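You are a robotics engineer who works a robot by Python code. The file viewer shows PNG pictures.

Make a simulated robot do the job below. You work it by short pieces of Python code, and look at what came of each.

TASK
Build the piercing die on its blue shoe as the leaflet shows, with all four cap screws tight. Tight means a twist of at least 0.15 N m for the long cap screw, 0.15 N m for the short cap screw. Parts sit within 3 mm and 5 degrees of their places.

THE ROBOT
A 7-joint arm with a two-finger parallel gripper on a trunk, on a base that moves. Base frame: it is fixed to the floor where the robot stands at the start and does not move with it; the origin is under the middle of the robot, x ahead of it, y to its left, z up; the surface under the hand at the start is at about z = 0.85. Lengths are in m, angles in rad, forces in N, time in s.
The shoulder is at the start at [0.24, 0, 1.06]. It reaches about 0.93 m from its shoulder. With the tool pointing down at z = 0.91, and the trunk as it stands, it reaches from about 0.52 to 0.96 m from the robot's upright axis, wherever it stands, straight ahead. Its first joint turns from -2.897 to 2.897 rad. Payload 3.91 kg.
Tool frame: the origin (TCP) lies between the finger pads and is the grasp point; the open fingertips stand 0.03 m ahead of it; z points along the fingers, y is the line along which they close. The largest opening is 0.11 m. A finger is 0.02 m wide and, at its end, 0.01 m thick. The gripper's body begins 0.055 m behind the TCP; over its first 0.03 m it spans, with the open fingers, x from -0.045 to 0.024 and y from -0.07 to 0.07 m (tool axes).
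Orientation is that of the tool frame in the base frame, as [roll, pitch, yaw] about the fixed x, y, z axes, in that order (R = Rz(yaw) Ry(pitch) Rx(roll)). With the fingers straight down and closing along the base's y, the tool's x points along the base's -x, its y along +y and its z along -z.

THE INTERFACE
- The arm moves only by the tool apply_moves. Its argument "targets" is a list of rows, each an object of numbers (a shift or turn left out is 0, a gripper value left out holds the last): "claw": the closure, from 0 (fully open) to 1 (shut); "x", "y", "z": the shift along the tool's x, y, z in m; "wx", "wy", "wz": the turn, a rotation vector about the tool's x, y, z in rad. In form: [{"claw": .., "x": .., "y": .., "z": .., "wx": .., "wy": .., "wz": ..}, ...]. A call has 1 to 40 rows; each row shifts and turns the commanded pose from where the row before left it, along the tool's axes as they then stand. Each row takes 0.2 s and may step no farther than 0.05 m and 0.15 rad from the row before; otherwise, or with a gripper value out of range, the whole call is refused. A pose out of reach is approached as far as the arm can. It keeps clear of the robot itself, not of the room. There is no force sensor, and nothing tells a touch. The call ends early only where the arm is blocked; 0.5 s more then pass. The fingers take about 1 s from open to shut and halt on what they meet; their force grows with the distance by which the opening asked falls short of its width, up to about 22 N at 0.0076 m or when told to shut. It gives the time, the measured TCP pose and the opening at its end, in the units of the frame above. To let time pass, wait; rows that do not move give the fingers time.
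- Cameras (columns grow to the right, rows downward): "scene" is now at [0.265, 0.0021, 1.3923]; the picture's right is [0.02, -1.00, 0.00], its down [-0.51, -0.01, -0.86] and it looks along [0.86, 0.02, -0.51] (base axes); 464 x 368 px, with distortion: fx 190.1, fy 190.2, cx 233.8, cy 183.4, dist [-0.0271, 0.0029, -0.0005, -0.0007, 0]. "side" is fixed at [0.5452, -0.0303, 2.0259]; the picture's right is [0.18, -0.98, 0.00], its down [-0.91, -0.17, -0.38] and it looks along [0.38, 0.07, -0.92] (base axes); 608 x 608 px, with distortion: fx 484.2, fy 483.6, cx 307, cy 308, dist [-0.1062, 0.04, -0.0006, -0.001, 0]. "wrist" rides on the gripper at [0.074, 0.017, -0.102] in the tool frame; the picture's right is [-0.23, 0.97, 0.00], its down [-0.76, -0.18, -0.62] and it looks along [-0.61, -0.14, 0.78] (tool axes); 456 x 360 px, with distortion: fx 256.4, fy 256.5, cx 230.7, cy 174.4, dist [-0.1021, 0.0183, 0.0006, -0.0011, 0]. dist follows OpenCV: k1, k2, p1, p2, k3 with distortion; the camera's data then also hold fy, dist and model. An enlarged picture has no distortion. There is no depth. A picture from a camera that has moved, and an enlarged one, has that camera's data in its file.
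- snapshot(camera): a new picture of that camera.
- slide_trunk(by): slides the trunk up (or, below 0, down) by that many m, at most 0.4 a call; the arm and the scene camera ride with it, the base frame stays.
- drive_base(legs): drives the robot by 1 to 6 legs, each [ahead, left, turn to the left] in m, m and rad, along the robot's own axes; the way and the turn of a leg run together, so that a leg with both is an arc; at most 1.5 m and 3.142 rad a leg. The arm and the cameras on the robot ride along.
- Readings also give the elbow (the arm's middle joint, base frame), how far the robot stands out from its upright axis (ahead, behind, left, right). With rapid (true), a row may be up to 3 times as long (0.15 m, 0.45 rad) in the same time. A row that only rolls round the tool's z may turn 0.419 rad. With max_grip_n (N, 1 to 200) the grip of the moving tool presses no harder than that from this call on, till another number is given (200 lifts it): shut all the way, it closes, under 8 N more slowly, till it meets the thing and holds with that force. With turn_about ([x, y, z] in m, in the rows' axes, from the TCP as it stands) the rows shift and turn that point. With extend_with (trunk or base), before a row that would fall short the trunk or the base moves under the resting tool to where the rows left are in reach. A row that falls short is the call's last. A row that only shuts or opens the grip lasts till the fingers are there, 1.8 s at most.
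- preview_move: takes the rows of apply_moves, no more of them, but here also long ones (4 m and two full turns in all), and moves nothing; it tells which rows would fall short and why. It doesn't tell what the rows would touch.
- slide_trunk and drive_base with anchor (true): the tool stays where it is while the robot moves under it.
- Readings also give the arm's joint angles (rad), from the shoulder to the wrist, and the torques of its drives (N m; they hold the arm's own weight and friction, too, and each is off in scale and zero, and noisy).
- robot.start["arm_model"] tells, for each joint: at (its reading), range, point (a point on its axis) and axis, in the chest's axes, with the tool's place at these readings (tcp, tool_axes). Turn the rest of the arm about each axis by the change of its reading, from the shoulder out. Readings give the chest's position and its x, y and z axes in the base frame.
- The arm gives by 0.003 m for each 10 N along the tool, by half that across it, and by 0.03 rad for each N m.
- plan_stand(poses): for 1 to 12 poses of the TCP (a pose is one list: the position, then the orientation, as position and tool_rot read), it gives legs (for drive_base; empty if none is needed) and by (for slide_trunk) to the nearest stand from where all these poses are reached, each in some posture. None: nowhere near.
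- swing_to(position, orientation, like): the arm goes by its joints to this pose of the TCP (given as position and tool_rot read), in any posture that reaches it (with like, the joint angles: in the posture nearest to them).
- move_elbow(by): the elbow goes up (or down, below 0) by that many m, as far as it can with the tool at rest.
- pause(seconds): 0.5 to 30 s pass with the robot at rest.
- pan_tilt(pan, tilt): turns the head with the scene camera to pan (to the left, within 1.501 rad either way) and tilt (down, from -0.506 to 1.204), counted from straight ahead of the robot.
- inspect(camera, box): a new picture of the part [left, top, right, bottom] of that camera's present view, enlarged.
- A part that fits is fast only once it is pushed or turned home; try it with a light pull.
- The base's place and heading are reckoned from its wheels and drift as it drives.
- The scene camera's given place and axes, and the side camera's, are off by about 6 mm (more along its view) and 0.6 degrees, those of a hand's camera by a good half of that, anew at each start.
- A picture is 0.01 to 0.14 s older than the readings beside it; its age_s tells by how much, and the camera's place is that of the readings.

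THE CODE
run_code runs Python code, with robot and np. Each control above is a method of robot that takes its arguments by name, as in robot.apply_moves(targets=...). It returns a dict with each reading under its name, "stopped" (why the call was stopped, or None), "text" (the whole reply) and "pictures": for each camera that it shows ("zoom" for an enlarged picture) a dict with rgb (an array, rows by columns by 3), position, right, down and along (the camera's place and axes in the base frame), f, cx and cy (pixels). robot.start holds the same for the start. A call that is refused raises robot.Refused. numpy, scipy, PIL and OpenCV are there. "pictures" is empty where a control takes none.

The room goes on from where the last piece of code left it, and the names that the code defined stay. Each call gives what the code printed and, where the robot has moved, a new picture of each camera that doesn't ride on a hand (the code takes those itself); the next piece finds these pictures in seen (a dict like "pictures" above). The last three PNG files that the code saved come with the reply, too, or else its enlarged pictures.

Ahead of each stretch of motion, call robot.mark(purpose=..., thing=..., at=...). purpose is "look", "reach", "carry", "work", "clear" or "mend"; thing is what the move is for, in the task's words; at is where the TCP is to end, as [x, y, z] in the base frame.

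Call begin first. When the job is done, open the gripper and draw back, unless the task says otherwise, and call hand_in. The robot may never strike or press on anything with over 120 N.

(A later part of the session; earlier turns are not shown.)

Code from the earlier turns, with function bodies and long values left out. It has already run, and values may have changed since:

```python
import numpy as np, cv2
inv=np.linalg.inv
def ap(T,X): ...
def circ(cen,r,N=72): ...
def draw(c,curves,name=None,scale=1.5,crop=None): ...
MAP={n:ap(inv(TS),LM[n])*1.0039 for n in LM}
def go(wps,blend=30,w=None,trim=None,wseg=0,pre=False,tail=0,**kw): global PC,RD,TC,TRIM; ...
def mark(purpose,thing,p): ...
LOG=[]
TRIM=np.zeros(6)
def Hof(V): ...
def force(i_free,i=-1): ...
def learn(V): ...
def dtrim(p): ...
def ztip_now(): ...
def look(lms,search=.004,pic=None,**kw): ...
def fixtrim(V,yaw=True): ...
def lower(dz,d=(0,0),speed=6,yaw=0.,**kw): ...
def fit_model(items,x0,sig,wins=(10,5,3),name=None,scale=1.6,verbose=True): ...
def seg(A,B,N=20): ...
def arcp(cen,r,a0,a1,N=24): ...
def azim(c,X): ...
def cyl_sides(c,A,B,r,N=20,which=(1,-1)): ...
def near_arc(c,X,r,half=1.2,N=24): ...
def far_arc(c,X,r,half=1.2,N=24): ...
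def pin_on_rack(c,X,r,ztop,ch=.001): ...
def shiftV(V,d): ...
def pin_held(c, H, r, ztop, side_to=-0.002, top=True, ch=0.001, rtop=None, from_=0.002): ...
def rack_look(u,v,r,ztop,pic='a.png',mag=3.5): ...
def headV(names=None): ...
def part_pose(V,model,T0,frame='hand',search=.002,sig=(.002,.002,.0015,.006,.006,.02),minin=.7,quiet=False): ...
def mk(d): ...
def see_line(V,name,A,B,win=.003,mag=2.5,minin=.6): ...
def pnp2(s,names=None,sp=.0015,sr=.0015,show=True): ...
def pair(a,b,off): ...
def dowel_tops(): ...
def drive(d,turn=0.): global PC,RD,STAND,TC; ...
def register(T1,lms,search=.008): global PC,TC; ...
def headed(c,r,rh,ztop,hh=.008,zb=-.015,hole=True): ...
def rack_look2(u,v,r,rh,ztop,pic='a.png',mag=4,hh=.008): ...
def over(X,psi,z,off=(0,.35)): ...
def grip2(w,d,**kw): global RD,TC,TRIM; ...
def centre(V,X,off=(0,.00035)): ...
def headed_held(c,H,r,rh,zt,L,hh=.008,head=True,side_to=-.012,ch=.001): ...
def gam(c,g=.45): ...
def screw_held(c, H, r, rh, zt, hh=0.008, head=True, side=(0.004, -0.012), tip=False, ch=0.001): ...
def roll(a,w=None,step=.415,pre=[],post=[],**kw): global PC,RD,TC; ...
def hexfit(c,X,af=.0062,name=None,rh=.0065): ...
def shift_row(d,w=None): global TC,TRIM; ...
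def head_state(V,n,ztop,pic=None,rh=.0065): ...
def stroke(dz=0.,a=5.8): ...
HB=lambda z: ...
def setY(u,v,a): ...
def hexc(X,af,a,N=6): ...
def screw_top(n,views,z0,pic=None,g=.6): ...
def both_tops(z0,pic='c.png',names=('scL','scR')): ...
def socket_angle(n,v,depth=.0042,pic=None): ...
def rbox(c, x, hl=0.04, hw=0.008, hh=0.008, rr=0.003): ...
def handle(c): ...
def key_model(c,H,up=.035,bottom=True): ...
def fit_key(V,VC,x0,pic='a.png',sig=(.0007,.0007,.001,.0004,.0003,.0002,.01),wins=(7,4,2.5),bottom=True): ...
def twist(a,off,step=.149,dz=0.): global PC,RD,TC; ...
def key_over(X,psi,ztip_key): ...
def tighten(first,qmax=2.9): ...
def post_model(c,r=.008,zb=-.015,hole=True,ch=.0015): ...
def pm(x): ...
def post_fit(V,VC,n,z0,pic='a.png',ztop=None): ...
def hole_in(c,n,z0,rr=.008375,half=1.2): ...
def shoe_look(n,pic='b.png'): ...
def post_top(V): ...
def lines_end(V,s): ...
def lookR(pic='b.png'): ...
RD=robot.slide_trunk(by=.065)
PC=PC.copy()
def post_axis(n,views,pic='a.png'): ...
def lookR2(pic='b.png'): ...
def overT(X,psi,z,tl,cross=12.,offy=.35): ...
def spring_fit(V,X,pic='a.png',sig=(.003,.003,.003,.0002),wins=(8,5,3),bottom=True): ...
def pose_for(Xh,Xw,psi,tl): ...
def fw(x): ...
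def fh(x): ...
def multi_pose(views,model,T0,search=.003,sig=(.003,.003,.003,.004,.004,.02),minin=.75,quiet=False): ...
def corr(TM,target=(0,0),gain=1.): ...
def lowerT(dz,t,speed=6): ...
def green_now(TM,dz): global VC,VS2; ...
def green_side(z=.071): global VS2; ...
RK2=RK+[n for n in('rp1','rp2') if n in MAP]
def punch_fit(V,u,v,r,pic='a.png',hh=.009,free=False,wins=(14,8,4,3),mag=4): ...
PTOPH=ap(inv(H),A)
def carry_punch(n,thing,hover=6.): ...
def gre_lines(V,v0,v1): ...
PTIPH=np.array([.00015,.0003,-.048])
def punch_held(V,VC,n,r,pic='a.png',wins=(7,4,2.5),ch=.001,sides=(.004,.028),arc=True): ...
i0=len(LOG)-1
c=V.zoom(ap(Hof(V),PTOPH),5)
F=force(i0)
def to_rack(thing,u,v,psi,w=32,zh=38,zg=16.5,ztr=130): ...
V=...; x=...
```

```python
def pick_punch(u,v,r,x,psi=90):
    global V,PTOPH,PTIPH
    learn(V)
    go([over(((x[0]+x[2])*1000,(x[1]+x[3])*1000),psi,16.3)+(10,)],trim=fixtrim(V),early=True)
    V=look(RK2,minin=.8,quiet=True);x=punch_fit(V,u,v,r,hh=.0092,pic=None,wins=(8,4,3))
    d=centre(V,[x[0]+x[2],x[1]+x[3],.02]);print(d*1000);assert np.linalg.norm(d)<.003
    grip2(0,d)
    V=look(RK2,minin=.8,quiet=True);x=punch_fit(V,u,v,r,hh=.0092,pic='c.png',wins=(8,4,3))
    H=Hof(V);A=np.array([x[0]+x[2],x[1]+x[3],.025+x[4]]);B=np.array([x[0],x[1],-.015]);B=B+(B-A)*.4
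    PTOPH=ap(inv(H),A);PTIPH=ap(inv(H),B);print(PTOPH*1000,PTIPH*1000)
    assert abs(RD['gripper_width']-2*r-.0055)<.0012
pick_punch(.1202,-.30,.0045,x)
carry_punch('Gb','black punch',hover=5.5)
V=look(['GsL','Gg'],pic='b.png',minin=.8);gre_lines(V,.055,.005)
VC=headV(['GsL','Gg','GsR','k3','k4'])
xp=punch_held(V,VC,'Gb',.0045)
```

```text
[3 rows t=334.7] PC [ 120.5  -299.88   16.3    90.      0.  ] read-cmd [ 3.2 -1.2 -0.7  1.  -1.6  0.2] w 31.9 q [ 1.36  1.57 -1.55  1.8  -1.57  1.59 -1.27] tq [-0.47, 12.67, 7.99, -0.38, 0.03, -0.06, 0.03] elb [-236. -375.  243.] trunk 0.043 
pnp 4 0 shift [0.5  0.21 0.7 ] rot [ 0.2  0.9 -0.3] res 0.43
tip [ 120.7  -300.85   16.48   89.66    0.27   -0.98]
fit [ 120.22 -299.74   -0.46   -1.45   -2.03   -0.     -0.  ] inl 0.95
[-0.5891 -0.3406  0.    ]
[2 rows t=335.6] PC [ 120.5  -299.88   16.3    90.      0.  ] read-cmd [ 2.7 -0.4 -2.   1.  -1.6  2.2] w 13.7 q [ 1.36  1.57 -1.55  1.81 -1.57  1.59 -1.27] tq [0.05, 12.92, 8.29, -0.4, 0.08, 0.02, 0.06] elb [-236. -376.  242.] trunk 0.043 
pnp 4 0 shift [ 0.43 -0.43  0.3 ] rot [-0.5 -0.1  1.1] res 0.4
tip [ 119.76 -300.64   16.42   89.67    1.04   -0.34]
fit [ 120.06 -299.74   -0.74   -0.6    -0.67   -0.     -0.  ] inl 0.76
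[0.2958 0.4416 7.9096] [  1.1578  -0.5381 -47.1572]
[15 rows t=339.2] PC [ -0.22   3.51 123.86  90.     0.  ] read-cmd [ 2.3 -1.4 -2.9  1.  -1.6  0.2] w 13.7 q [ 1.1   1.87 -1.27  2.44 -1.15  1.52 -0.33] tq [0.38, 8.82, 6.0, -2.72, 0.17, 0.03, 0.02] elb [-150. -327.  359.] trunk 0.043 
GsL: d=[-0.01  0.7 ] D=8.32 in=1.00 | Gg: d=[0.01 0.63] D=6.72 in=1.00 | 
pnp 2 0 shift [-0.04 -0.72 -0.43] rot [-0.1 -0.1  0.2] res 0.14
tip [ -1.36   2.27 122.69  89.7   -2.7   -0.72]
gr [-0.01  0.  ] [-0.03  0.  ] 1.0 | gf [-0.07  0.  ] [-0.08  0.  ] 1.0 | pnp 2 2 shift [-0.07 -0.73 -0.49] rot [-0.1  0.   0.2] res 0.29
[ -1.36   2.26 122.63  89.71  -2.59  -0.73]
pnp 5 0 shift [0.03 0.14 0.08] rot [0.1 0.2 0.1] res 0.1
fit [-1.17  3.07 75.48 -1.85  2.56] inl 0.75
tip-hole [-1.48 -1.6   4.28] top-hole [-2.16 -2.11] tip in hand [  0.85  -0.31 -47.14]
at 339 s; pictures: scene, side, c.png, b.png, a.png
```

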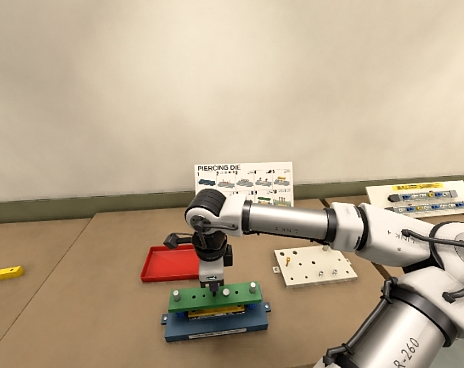

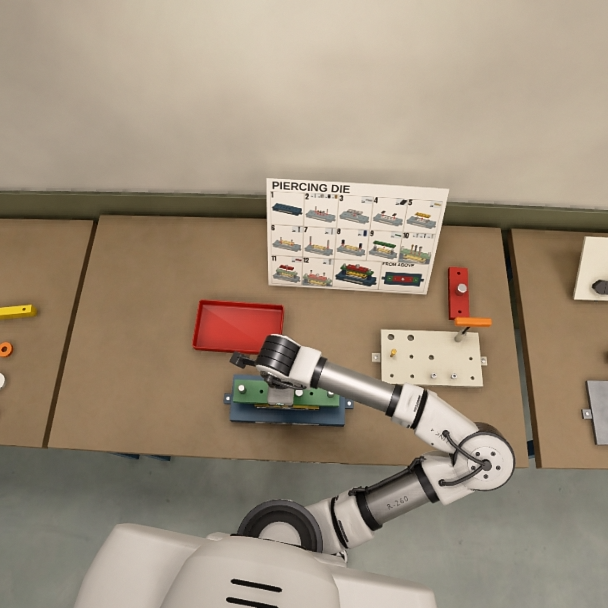

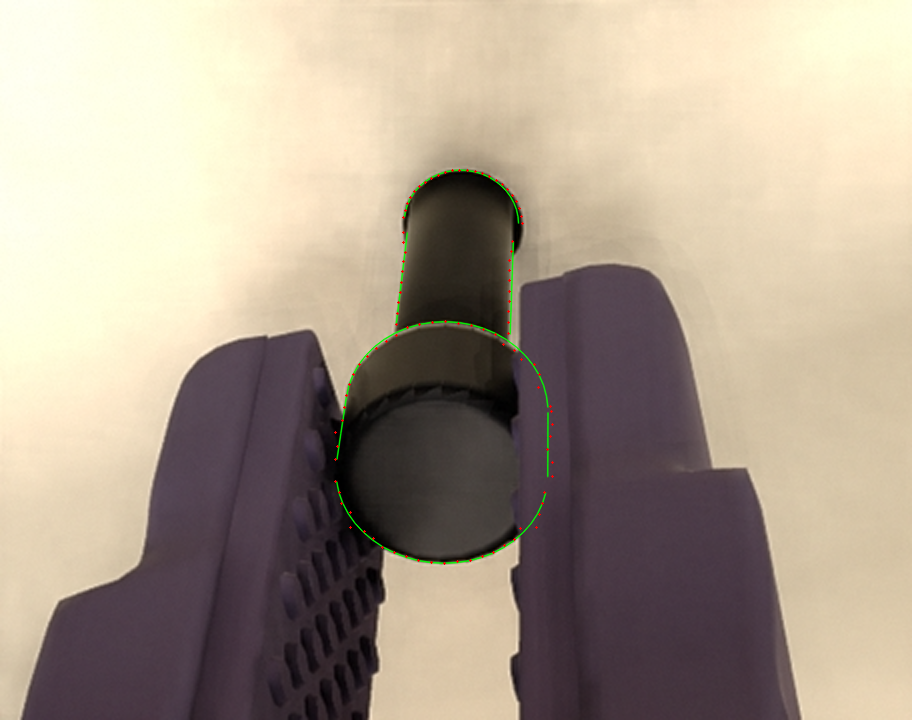

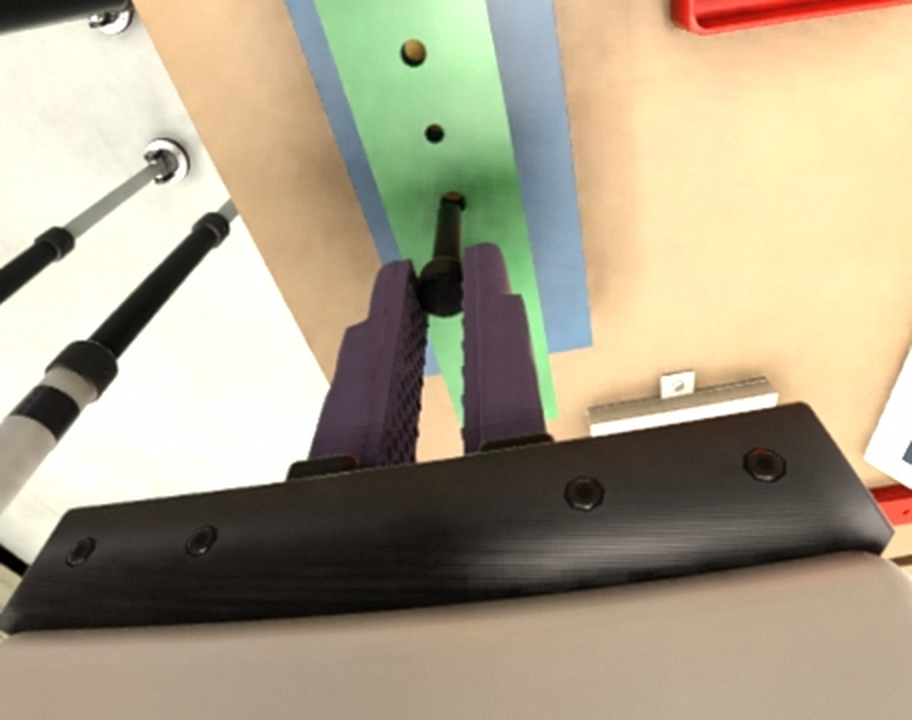

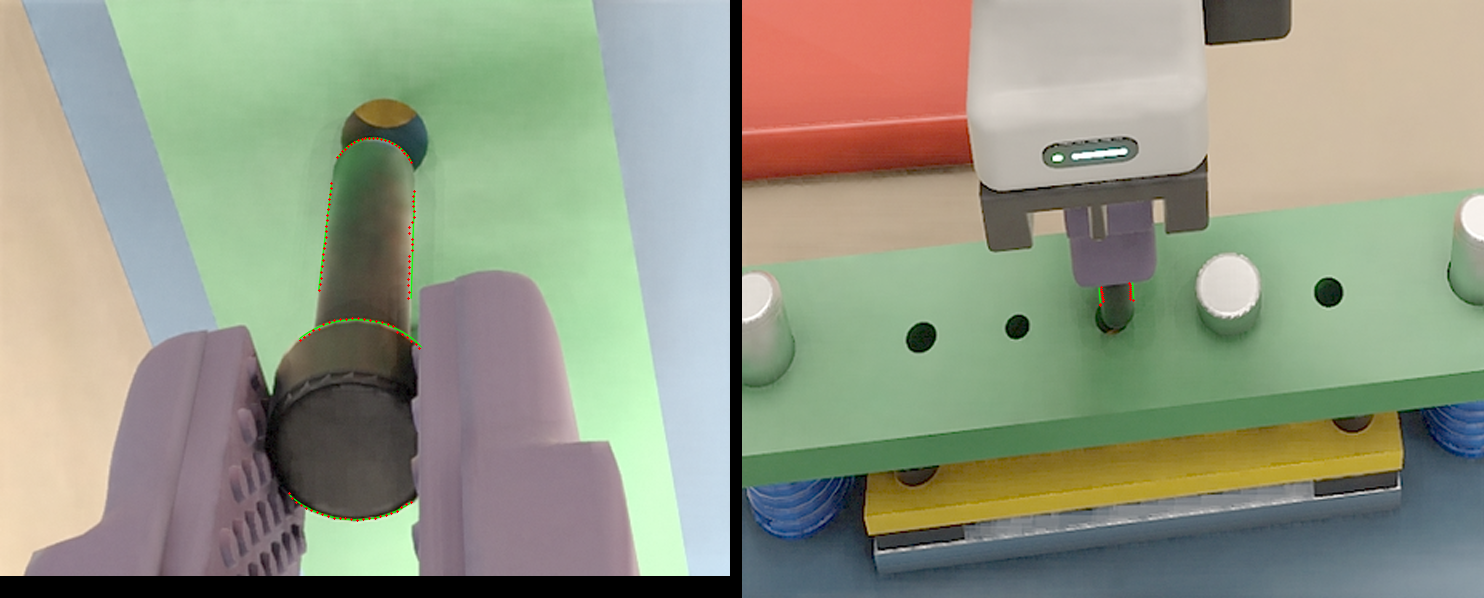

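```python
learn(V)
H=Hof(V);PTIPH=ap(inv(H),xp[:3])
lower(2.5,d=(.00155,.0016),speed=3)
V=look(['GsL','Gg'],minin=.8,quiet=True);gre_lines(V,.055,.005)
VC=headV(['GsL','Gg','GsR','k3','k4'])
xp=punch_held(V,VC,'Gb',.0045,wins=(5,3,2.5))
```

```text
[1 rows t=339.7] PC [ -0.22   3.51 121.36  90.     0.  ] read-cmd [ 4.3 -1.4 -4.2  1.   0.6  2.2] w 13.7 q [ 1.09  1.87 -1.28  2.44 -1.16  1.52 -0.33] tq [0.58, 8.51, 6.12, -2.38, 0.07, -0.1, 0.09] elb [-146. -327.  359.] trunk 0.043 
pnp 2 0 shift [0.88 0.46 1.22] rot [-0.  -0.2  0.4] res 0.23
tip [  1.09   4.04 119.27  89.71  -1.09  -1.65]
gr [-0.03  0.  ] [-0.07  0.  ] 1.0 | gf [-0.06  0.  ] [-0.09  0.  ] 1.0 | pnp 2 2 shift [0.85 0.46 1.2 ] rot [0.  0.1 0.3] res 0.39
[  1.11   4.04 119.25  89.72  -0.97  -1.62]
pnp 5 0 shift [0.05 0.   0.15] rot [0.  0.1 0.2] res 0.07
fit [ 1.31  4.73 72.15  0.63  4.34] inl 0.77
tip-hole [1.   0.06 0.95] top-hole [ 0.32 -0.33] tip in hand [  0.77  -0.25 -47.1 ]
at 340 s; pictures: scene, side, a.png
```

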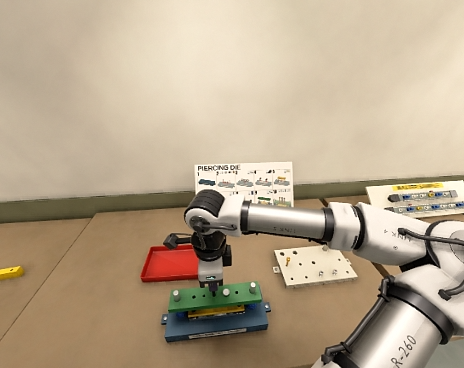

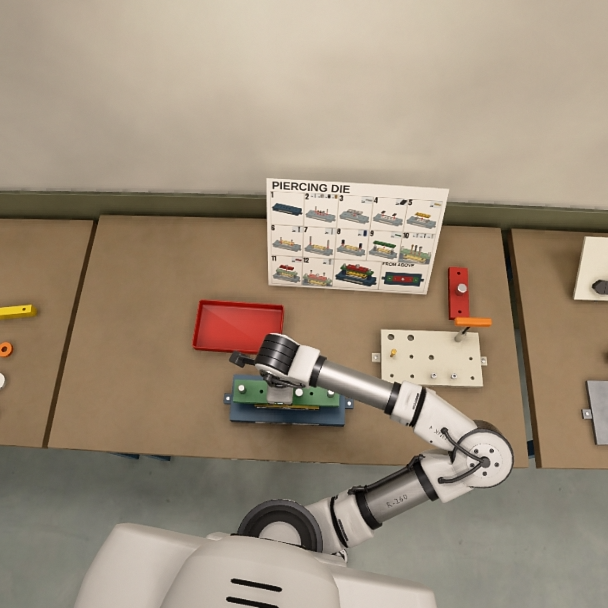

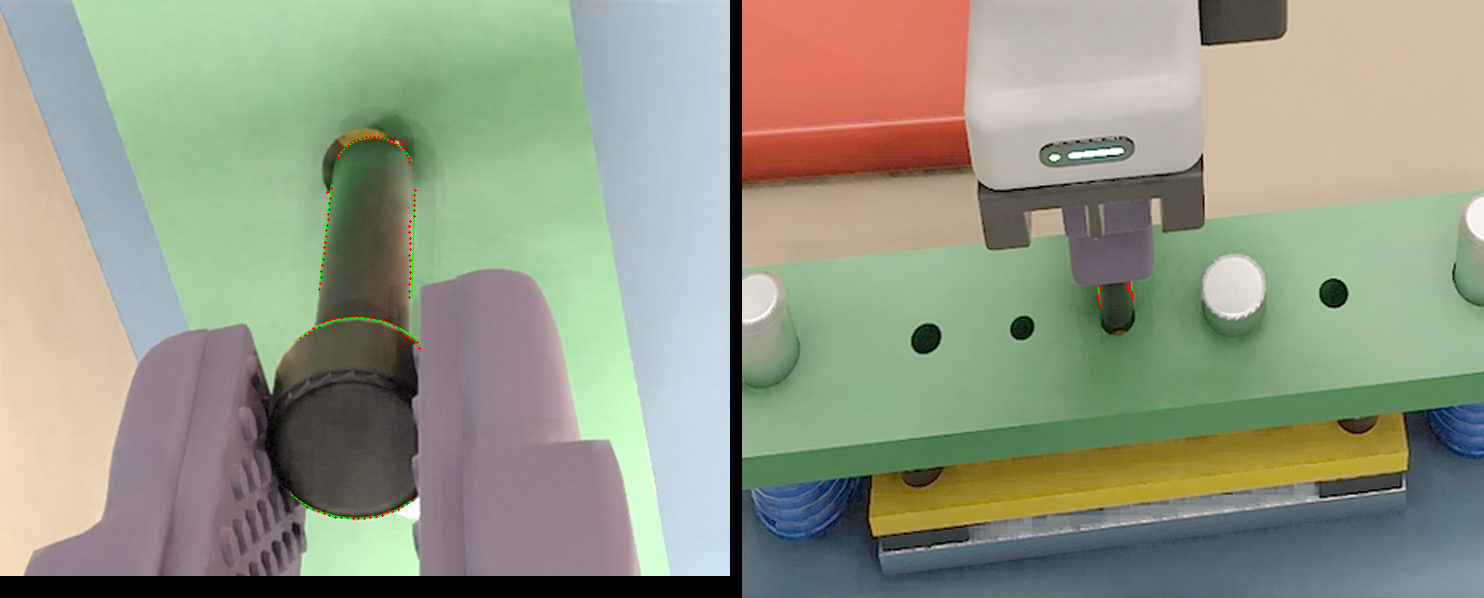

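```python
i0=len(LOG)-1
lower(5,d=(-.0008,0),speed=2);F=force(i0);print(F,ztip_now())
if F[2]<3.5:
    lower(30,d=(.0002,.0002),speed=9);print(force(i0),ztip_now())
V=look(['GsL','Gg'],minin=.8,search=.002,pic='b.png');gre_lines(V,.055,.015)
print('top',ap(Hof(V),PTOPH)*1000,'tip',ap(Hof(V),PTIPH)*1000,MAP['Yb']*1000)
c=V.zoom(ap(Hof(V),PTOPH),5);draw(gam(c,.6),[circ(ap(Hof(V),PTOPH),.007)],'a.png');
```

```text
[3 rows t=340.4] PC [ -0.22   3.51 116.36  90.     0.  ] read-cmd [ 2.3 -0.6 -3.5  1.  -1.6  0.2] w 13.7 q [ 1.09  1.87 -1.3   2.44 -1.17  1.51 -0.33] tq [-0.15, 8.51, 5.81, -2.3, -0.01, -0.05, 0.08] elb [-150. -327.  359.] trunk 0.043 
[-0.35 -0.31  1.13  0.1  -0.02 -0.02] 0.11441774503533945
[4 rows t=341.6] PC [-0.22  3.51 86.36 90.    0.  ] read-cmd [ 3.5 -0.4 -4.2 -1.  -1.6  2.2] w 13.7 q [ 1.07  1.85 -1.39  2.47 -1.26  1.47 -0.3 ] tq [-0.19, 8.66, 6.04, -1.74, 0.17, -0.35, 0.12] elb [-141. -327.  346.] trunk 0.043 
[ 0.75 -1.68  1.18  0.11  0.11  0.02] 0.08371774503533938
GsL: d=[-1.29  0.03] D=8.33 in=1.00 | Gg: d=[-1.29 -0.  ] D=6.72 in=1.00 | 
pnp 2 0 shift [ 1.24 -0.06 -0.17] rot [0.  0.1 0.1] res 0.04
tip [ 0.3   4.53 84.37 89.64 -0.95 -0.06]
gr [ 0.01 -0.  ] [-0.04  0.  ] 0.98 | gf [-0.08  0.  ] [-0.06  0.  ] 1.0 | pnp 2 2 shift [ 1.2  -0.06 -0.25] rot [-0.   0.4  0.1] res 0.31
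[ 0.3   4.51 84.3  89.65 -0.78 -0.16]
top [-0.1346  4.8105 92.2054] tip [ 0.5821  5.3472 37.1505] [ 0.568  4.35  32.   ]
at 342 s; pictures: scene, side, b.png, a.png
```

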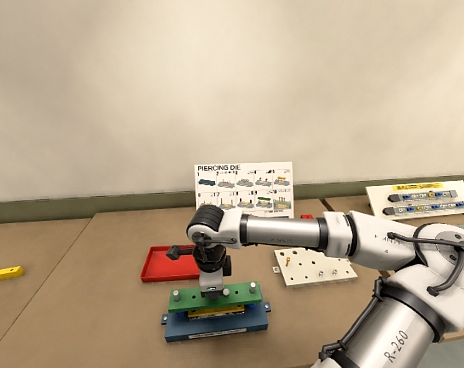

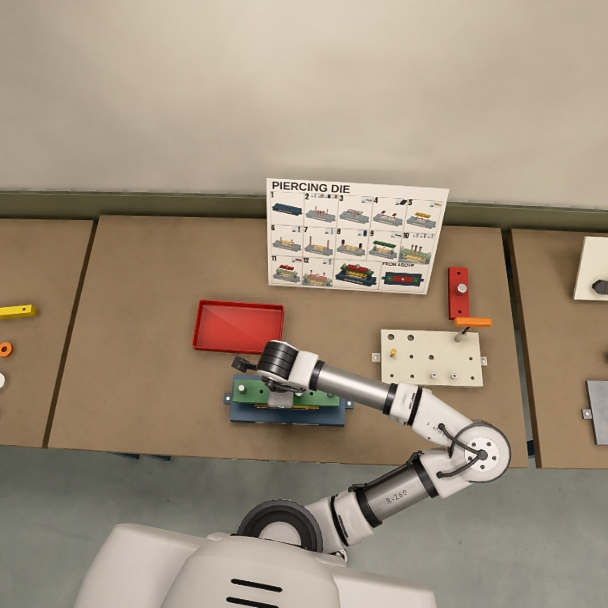

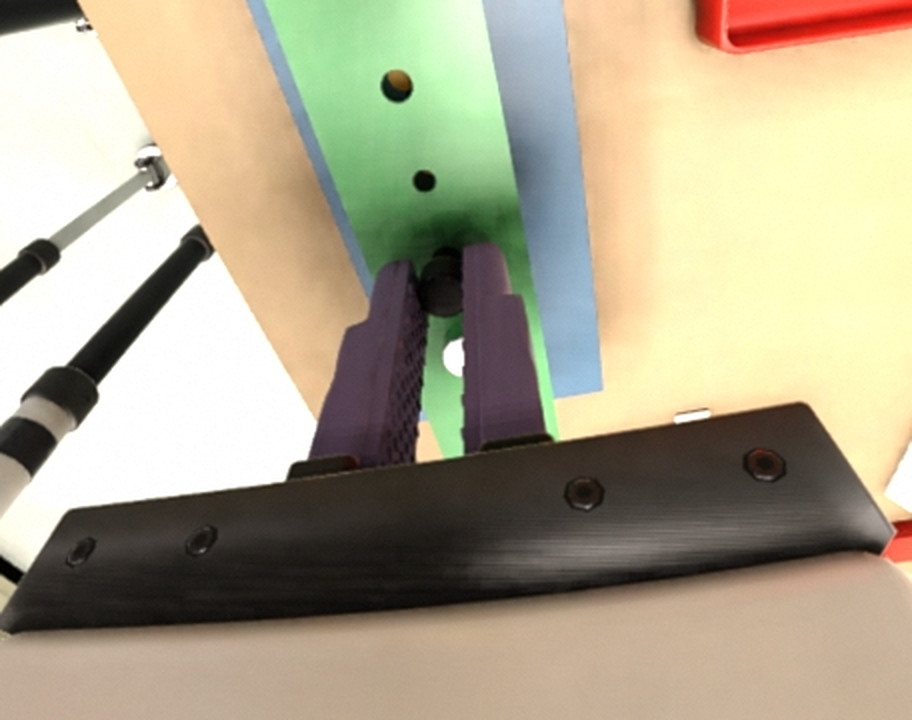

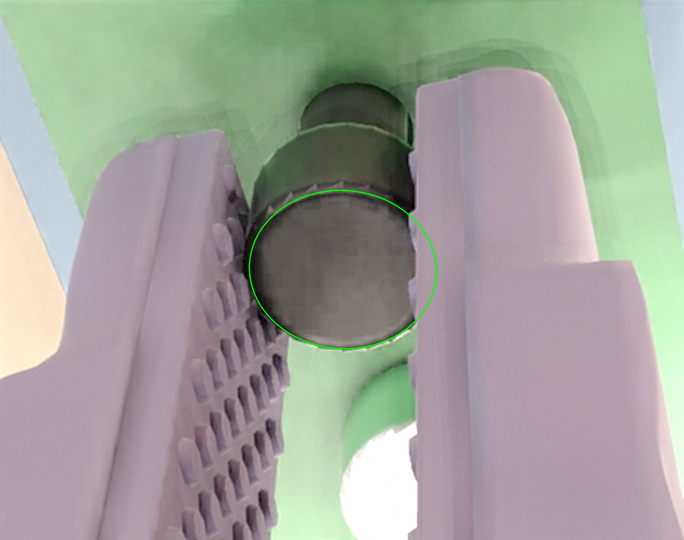

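```python
mark('work','black punch',over(MAP['Gb']*1000,90,73))
lower(8,d=(0,-.0007),speed=3);F=force(i0);print(F,ztip_now())
if F[2]<4:
    lower(5,speed=3);F=force(i0);print(F,ztip_now())
V=look(['GsL','Gg'],minin=.8,search=.002,pic='b.png');gre_lines(V,.055,.015)
print('top',ap(Hof(V),PTOPH)*1000)
c=V.zoom(ap(Hof(V),PTOPH),5);draw(gam(c,.6),[circ(ap(Hof(V),PTOPH),.007)],'a.png');
```

```text
[3 rows t=342.5] PC [-0.22  3.51 78.36 90.    0.  ] read-cmd [ 1.9 -0.4 -3.4  1.  -1.6  2.2] w 13.7 q [ 1.07  1.84 -1.41  2.48 -1.28  1.46 -0.3 ] tq [-0.06, 8.8, 5.91, -1.73, 0.03, -0.08, 0.11] elb [-139. -328.  345.] trunk 0.043 
[ 0.76 -0.66  1.35  0.15  0.15 -0.  ] 0.0765177450353394
[2 rows t=343.1] PC [-0.22  3.51 73.36 90.    0.  ] read-cmd [ 1.5  0.6 -1.8  1.  -3.6  0.2] w 13.7 q [ 1.07  1.84 -1.42  2.48 -1.3   1.45 -0.3 ] tq [-0.82, 8.1, 4.09, -1.07, 0.52, -0.14, 0.04] elb [-138. -330.  338.] trunk 0.043 
[ 1.42 -1.48  6.6   0.13 -0.06 -0.06] 0.07311790059427674
GsL: d=[-0.95  0.26] D=8.26 in=1.00 | Gg: d=[-0.96  0.43] D=6.67 in=1.00 | 
pnp 2 0 shift [ 1.08 -0.11  0.84] rot [-0.   0.2 -0. ] res 0.07
tip [ 0.18  4.2  72.94 89.67  0.9  -0.02]
gr [ 0.01 -0.  ] [-0.01  0.  ] 0.95 | gf [-0.04  0.  ] [ 0. -0.] 1.0 | pnp 2 2 shift [ 1.07 -0.11  0.81] rot [-0.1  0.2  0. ] res 0.17
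[ 0.17  4.2  72.92 89.67  0.96 -0.11]
top [-0.2728  4.4953 80.826 ]
at 343 s; pictures: scene, side, b.png, a.png
```

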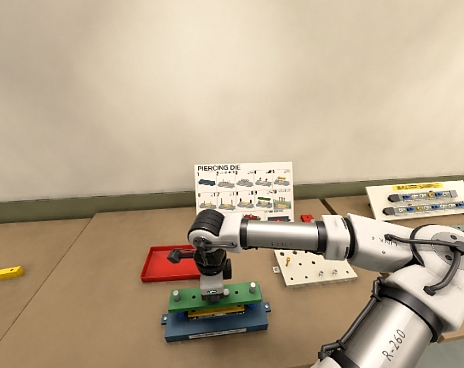

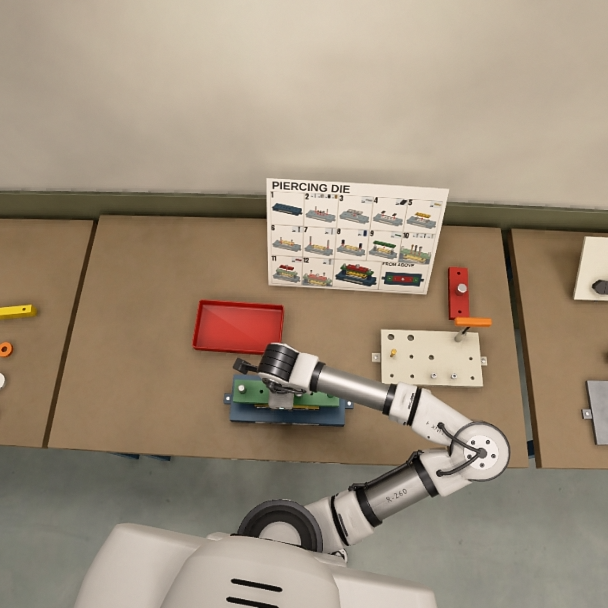

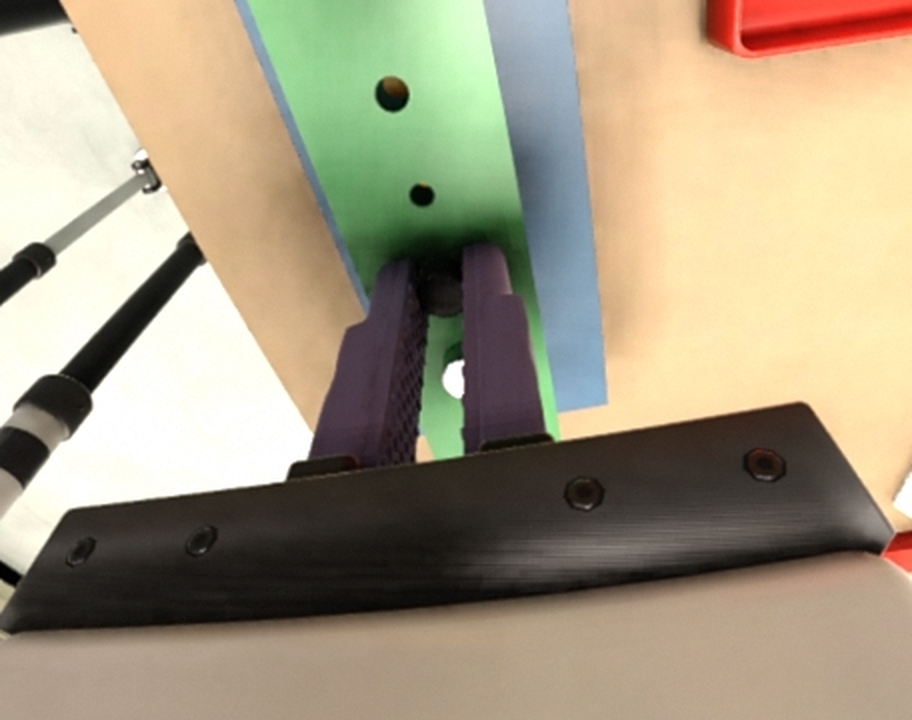

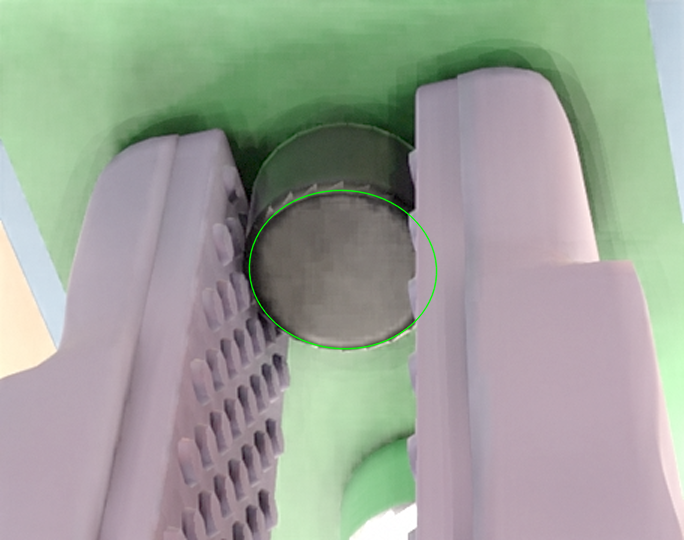

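```python
to_rack(('black punch','gold punch'),120,-250,90,w=28)
V=look(RK2,minin=.8,pic='b.png');x=punch_fit(V,.1202,-.25,.003,free=True)
```

```text
[2 rows t=344.1] PC [-0.22  3.51 73.36 90.    0.  ] read-cmd [ 1.5  0.7 -2.7  1.  -1.6  0.2] w 28.6 q [ 1.07  1.84 -1.42  2.48 -1.3   1.45 -0.3 ] tq [0.14, 8.76, 5.65, -1.78, 0.01, 0.02, 0.09] elb [-138. -330.  338.] trunk 0.043 
[12 rows t=347.0] PC [ 120.35 -250.     38.     90.      0.  ] read-cmd [ 3.7  0.7 -2.8  1.  -1.6 -0.7] w 28.6 q [ 1.32  1.64 -1.54  1.9  -1.5   1.57 -1.13] tq [0.67, 12.77, 8.21, -0.56, 0.03, -0.01, 0.1] elb [-218. -372.  266.] trunk 0.043 
k1 FAIL (np.float64(0.61), np.float64(8.9)) | k2 FAIL (np.float64(0.55), np.float64(8.6)) | k3: d=[-1.18 -0.49] D=9.31 in=1.00 | k4 FAIL (np.float64(0.45), np.float64(8.7)) | redN FAIL (np.float64(0.37), np.float64(7.1)) | rp1: d=[-0.4  -0.25] D=17.29 in=1.00 | rp2: d=[-0.39 -0.57] D=17.30 in=1.00 | 
pnp 3 0 shift [ 0.43 -0.13 -1.3 ] rot [-0.1  0.4  2.1] res 0.43
tip [ 121.27 -249.28   36.58   89.64    0.28   -1.04]
fit [ 120.24 -249.64   -0.05   -0.24    0.04    0.08   -0.08] inl 0.96
at 347 s; pictures: scene, side, b.png, a.png
```

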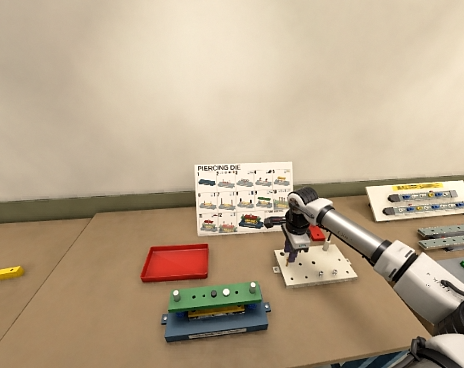

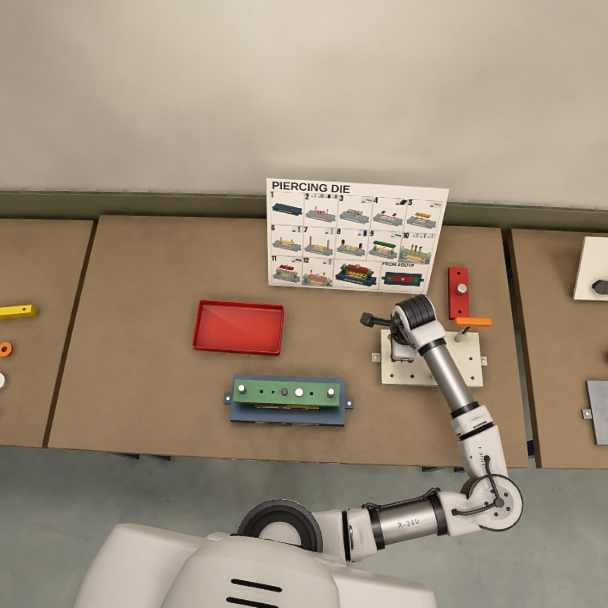

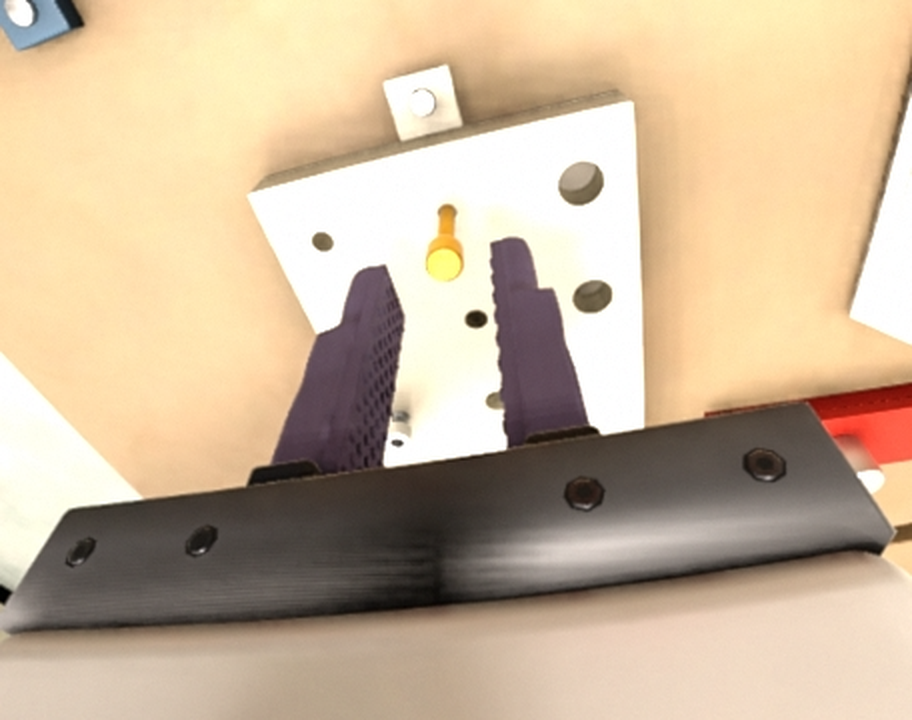

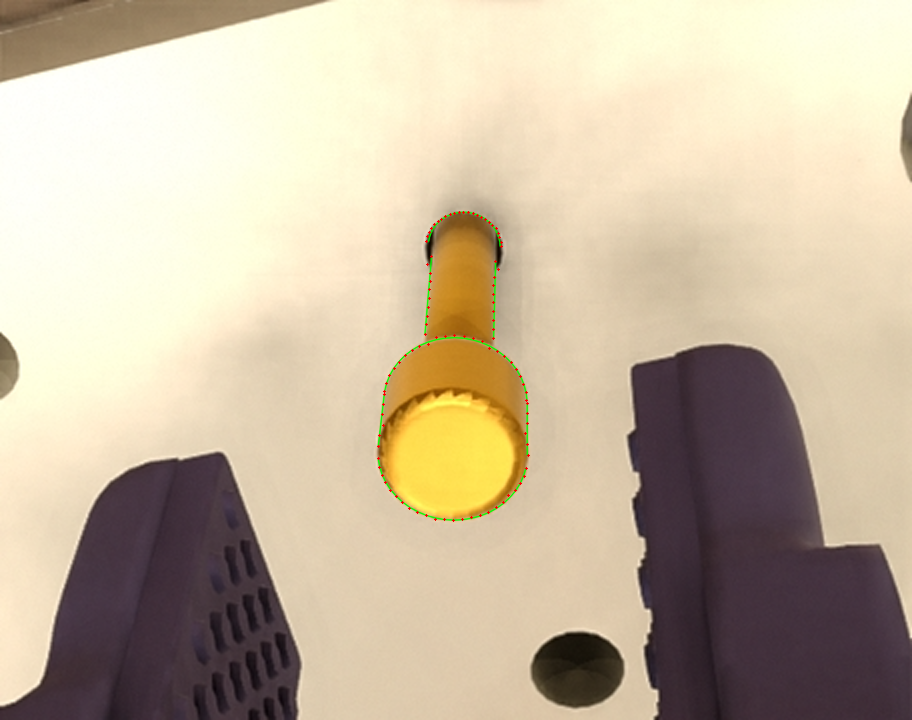

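```python
def punch_fit(V,u,v,r,pic='a.png',hh=.0092,free=False,wins=(14,8,4,3),mag=4):
    c=V.zoom([u,v,.009],mag)
    fun=lambda x:headed(c,r,r+.0029,.025,hh)(x)
    return fit_model([(c,fun)],[u,v,0,0,0],[.002,.002,.0004,.0004,.00008],wins=(14,8,4,3),name=pic,scale=2)
pick_punch(.1202,-.25,.003,x)
TRIM_KEEP=TRIM.copy()
def carry_punch(n,thing,hover=6.):
    X=MAP[n]*1000;tgt=over(X,90,X[2]+hover-PTIPH[2]*1000,off=PTIPH[:2]*1000);p0=PC.copy()
    mark('carry',thing,over(X,90,73))
    go([(p0[0],p0[1],p0[2]+22,p0[3],0,8),(p0[0]-5,p0[1]+12,150,p0[3],0),(tgt[0],tgt[1],160,90,0),tgt+(20,)],blend=[4,50,32])
carry_punch('Gg','gold punch',hover=5)
V=look(['GsL'],pic='b.png',minin=.8);gre_lines(V,.085,.03)
VC=headV(['GsL','GsR','k3','k4'])
xp=punch_held(V,VC,'Gg',.003)
```

```text
[3 rows t=348.0] PC [ 120.54 -249.89   16.3    90.      0.  ] read-cmd [ 2.1  0.1 -3.   0.  -0.6  1. ] w 28.6 q [ 1.33  1.62 -1.58  1.91 -1.53  1.54 -1.14] tq [-0.1, 12.13, 7.9, -0.45, 0.01, -0.1, 0.12] elb [-221. -371.  258.] trunk 0.043 
pnp 3 0 shift [ 0.25  1.47 -0.43] rot [-0.4  0.9  2.2] res 0.53
tip [ 119.34 -250.42   15.74   90.17    2.32   -1.44]
fit [ 120.21 -249.63   -0.11   -0.29   -0.  ] inl 0.93
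[1.1064 0.5109 0.    ]
[2 rows t=348.7] PC [ 120.54 -249.89   16.3    90.      0.  ] read-cmd [ 3.4  0.7 -3.9  0.  -0.6  1. ] w 10.6 q [ 1.32  1.62 -1.58  1.9  -1.53  1.54 -1.14] tq [-0.01, 12.55, 8.24, -0.51, 0.05, -0.06, 0.07] elb [-218. -373.  257.] trunk 0.043 
pnp 3 0 shift [ 0.74 -0.24  0.31] rot [-0.8  0.5  1.6] res 0.33
tip [ 121.31 -249.6    15.72   90.19    1.39   -0.37]
fit [ 120.6  -250.      0.31   -0.1     0.  ] inl 0.7
[-0.5021  0.3884  9.2802] [ -0.3342   0.9039 -46.7227]
[14 rows t=352.0] PC [  1.28  31.   122.93  90.     0.  ] read-cmd [ 2.9 -0.  -4.1  0.  -0.6  1. ] w 10.6 q [ 0.99  1.87 -1.28  2.42 -1.16  1.53 -0.25] tq [-0.04, 8.9, 5.86, -2.26, 0.04, -0.12, 0.14] elb [-115. -311.  359.] trunk 0.043 
GsL: d=[-1.71 -0.11] D=8.27 in=1.00 | 
pnp 1 0 shift [ 1.63  0.04 -0.22] rot [0.1 0.2 0.1] res 0.02
tip [  1.73  30.54 120.44  90.16   0.08   0.75]
gr [-0.11  0.  ] [-0.18  0.  ] 1.0 | gf [0. 0.] [-0.02  0.  ] 1.0 | pnp 1 2 shift [1.69 0.17 0.24] rot [0.1 0.4 0. ] res 0.47
[  1.81  30.67 120.9   90.17   0.18   0.74]
pnp 4 0 shift [ 0.11 -0.02  0.05] rot [-0.1  0.2  0.2] res 0.05
fit [ 1.11 30.33 74.17  1.43 30.19] inl 0.84
tip-hole [ 0.74 -0.34  2.96] top-hole [ 1.05 -0.47] tip in hand [ -0.37   0.71 -46.73]
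at 352 s; pictures: scene, side, c.png, b.png, a.png
```

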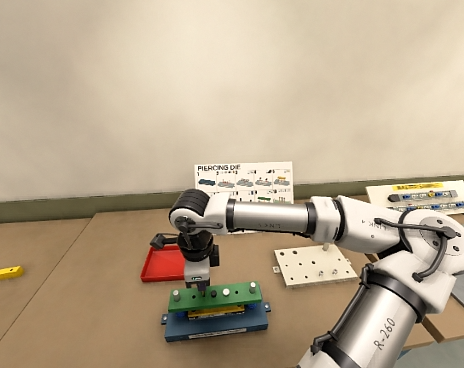

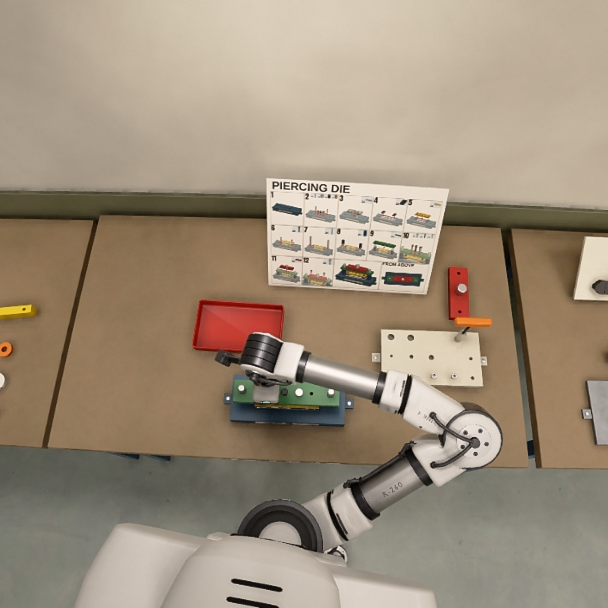

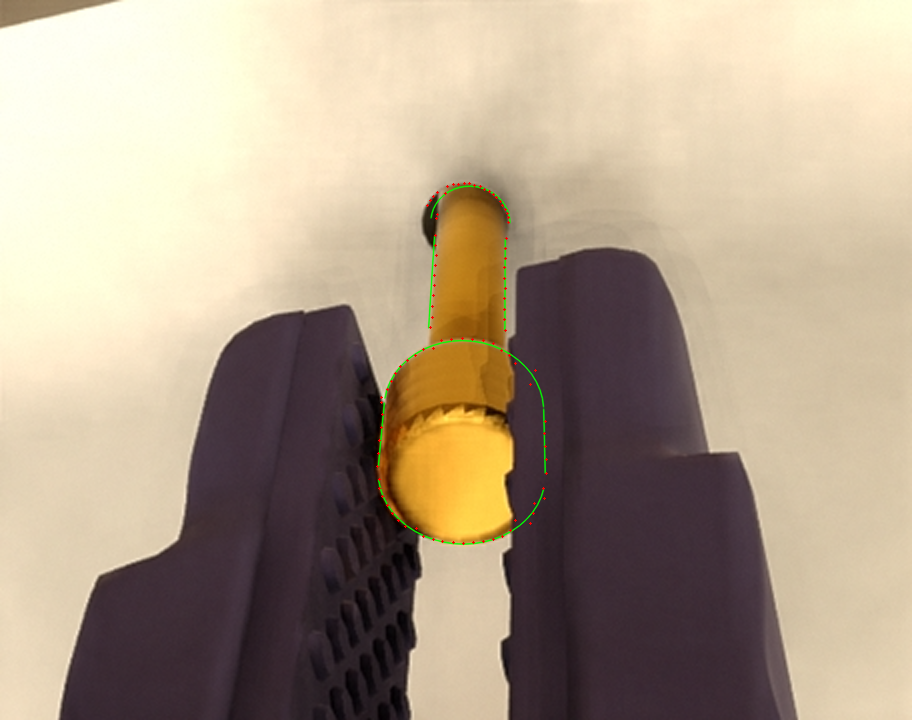

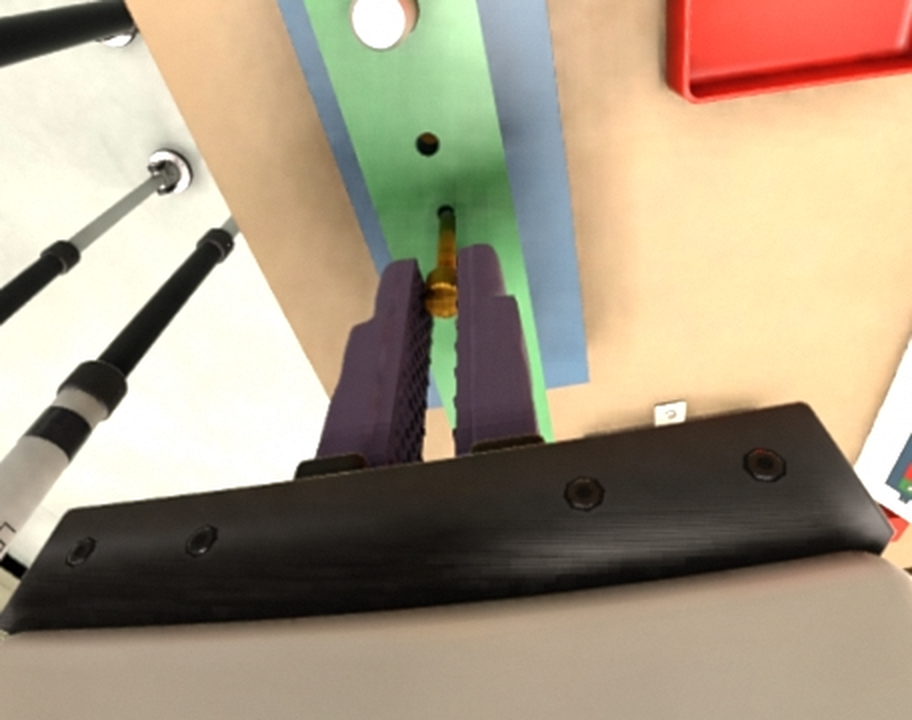

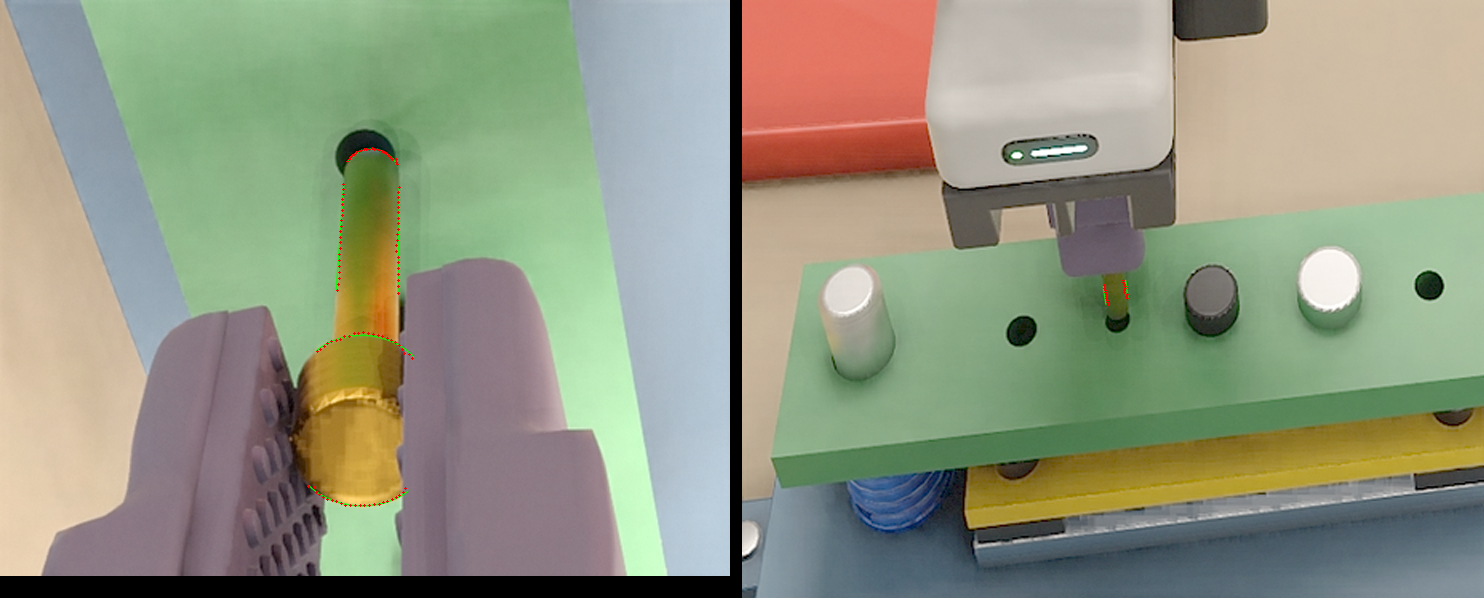

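```python
learn(V);PTIPH=ap(inv(Hof(V)),xp[:3]);i0=len(LOG)-1
lower(6.5,d=(-.0007,.00025),speed=2);F=force(i0);print(F,ztip_now())
V=look(['GsL'],minin=.8,search=.003,quiet=True);gre_lines(V,.085,.04);print('top',ap(Hof(V),PTOPH)*1000,'tip',ap(Hof(V),PTIPH)*1000,MAP['Gg']*1000)
c=V.zoom(ap(Hof(V),PTOPH*.5+PTIPH*.5),4.2);draw(gam(c,.6),[circ(ap(Hof(V),PTOPH),.0055)],'a.png');
```

```text
[4 rows t=353.1] PC [  1.28  31.   116.43  90.     0.  ] read-cmd [ 2.6 -0.5 -4.7  0.  -0.6  3. ] w 10.6 q [ 0.99  1.87 -1.3   2.43 -1.18  1.52 -0.25] tq [0.11, 8.65, 5.76, -2.21, -0.02, -0.09, 0.13] elb [-119. -313.  358.] trunk 0.043 
[-0.13  0.25  0.59 -0.02  0.01 -0.01] 0.11491769725575987
pnp 1 0 shift [ 1.04  0.77 -0.37] rot [0.2 0.1 0.1] res 0.01
tip [  1.27  31.04 115.65  90.2    0.64  -1.62]
gr [ 0.03 -0.  ] [ 0. -0.] 1.0 | gf [-0.07  0.  ] [-0.09  0.  ] 1.0 | pnp 1 2 shift [ 1.    0.69 -0.67] rot [0.2 0.2 0.1] res 0.21
[  1.24  30.96 115.35  90.2    0.71  -1.62]
top [  0.8482  30.467  124.6347] tip [ 0.5675 30.5045 68.6215] [ 0.3722 30.6687 71.2029]
at 353 s; pictures: scene, side, a.png
```

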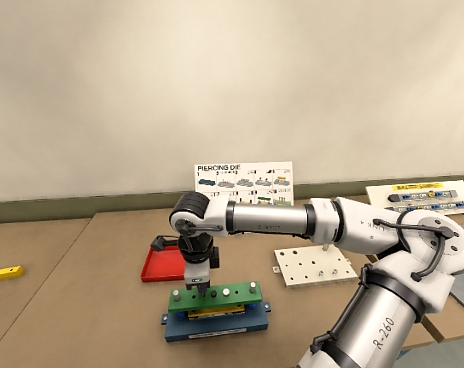

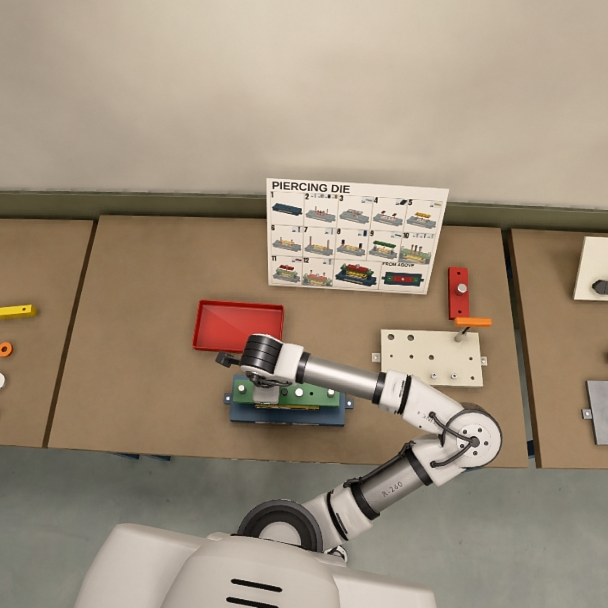

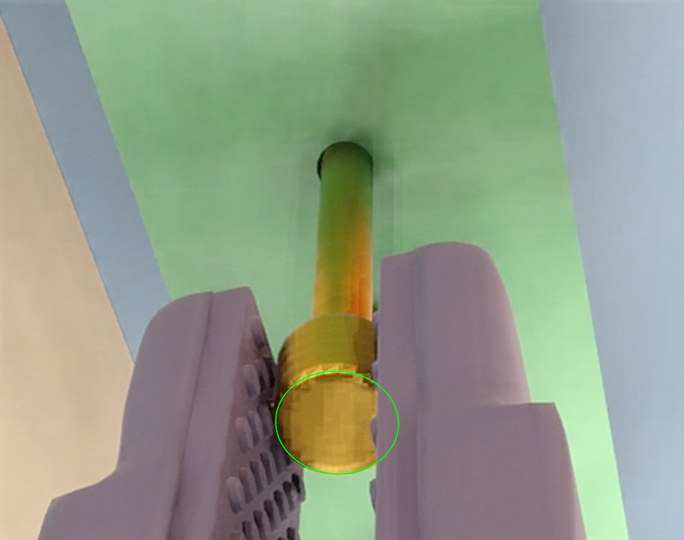

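```python
mark('work','gold punch',over(MAP['Gg']*1000,90,72))
p=PC.copy()
go([(p[0],p[1],p[2]-32,90,0,9),(p[0],p[1],p[2]-40,90,0,3)],blend=1,trim=TRIM+[-.0002,0,0,0,0,0]);F=force(i0);print(F,ztip_now())
if F[2]<4:
    lower(5.2,speed=3);F=force(i0);print(F,ztip_now())
V=look(['GsL'],minin=.8,search=.003,pic='b.png');gre_lines(V,.075,.04)
print('top',ap(Hof(V),PTOPH)*1000)
c=V.zoom(ap(Hof(V),PTOPH),5);draw(gam(c,.6),[circ(ap(Hof(V),PTOPH),.0055)],'a.png');
```

```text
[7 rows t=354.8] PC [ 1.28 31.   76.43 90.    0.  ] read-cmd [ 3.1 -0.4 -3.3  0.  -2.6  3. ] w 10.6 q [ 0.98  1.83 -1.41  2.47 -1.29  1.46 -0.22] tq [0.07, 8.72, 5.88, -1.99, 0.08, -0.06, 0.0] elb [-112. -310.  340.] trunk 0.043 
[ 0.38  0.33 -0.02 -0.03  0.02 -0.14] 0.07631779281491885
[2 rows t=355.6] PC [ 1.28 31.   71.23 90.    0.  ] read-cmd [ 2.9 -0.7 -1.2  0.  -0.6  3. ] w 10.6 q [ 0.97  1.83 -1.43  2.47 -1.3   1.46 -0.22] tq [-0.28, 8.35, 4.0, -1.41, 0.06, -0.1, 0.08] elb [-109. -313.  337.] trunk 0.043 
[ 0.22 -0.11  6.79  0.03  0.02 -0.06] 0.0732176972557598
GsL: d=[-0.42  0.94] D=8.31 in=1.00 | 
pnp 1 0 shift [ 0.45 -0.84  0.24] rot [-0.1  0.1  0. ] res 0.01
tip [ 1.11 30.84 73.13 90.18  0.43  0.32]
gr [ 0.01 -0.  ] [-0.05  0.  ] 1.0 | gf [-0.14  0.  ] [-0.06  0.  ] 1.0 | pnp 1 2 shift [ 0.42 -0.91  0.01] rot [-0.2  0.2  0.2] res 0.47
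[ 1.09 30.76 72.9  90.17  0.59  0.2 ]
top [ 0.6987 30.2504 82.1844]
at 356 s; pictures: scene, side, b.png, a.png
```

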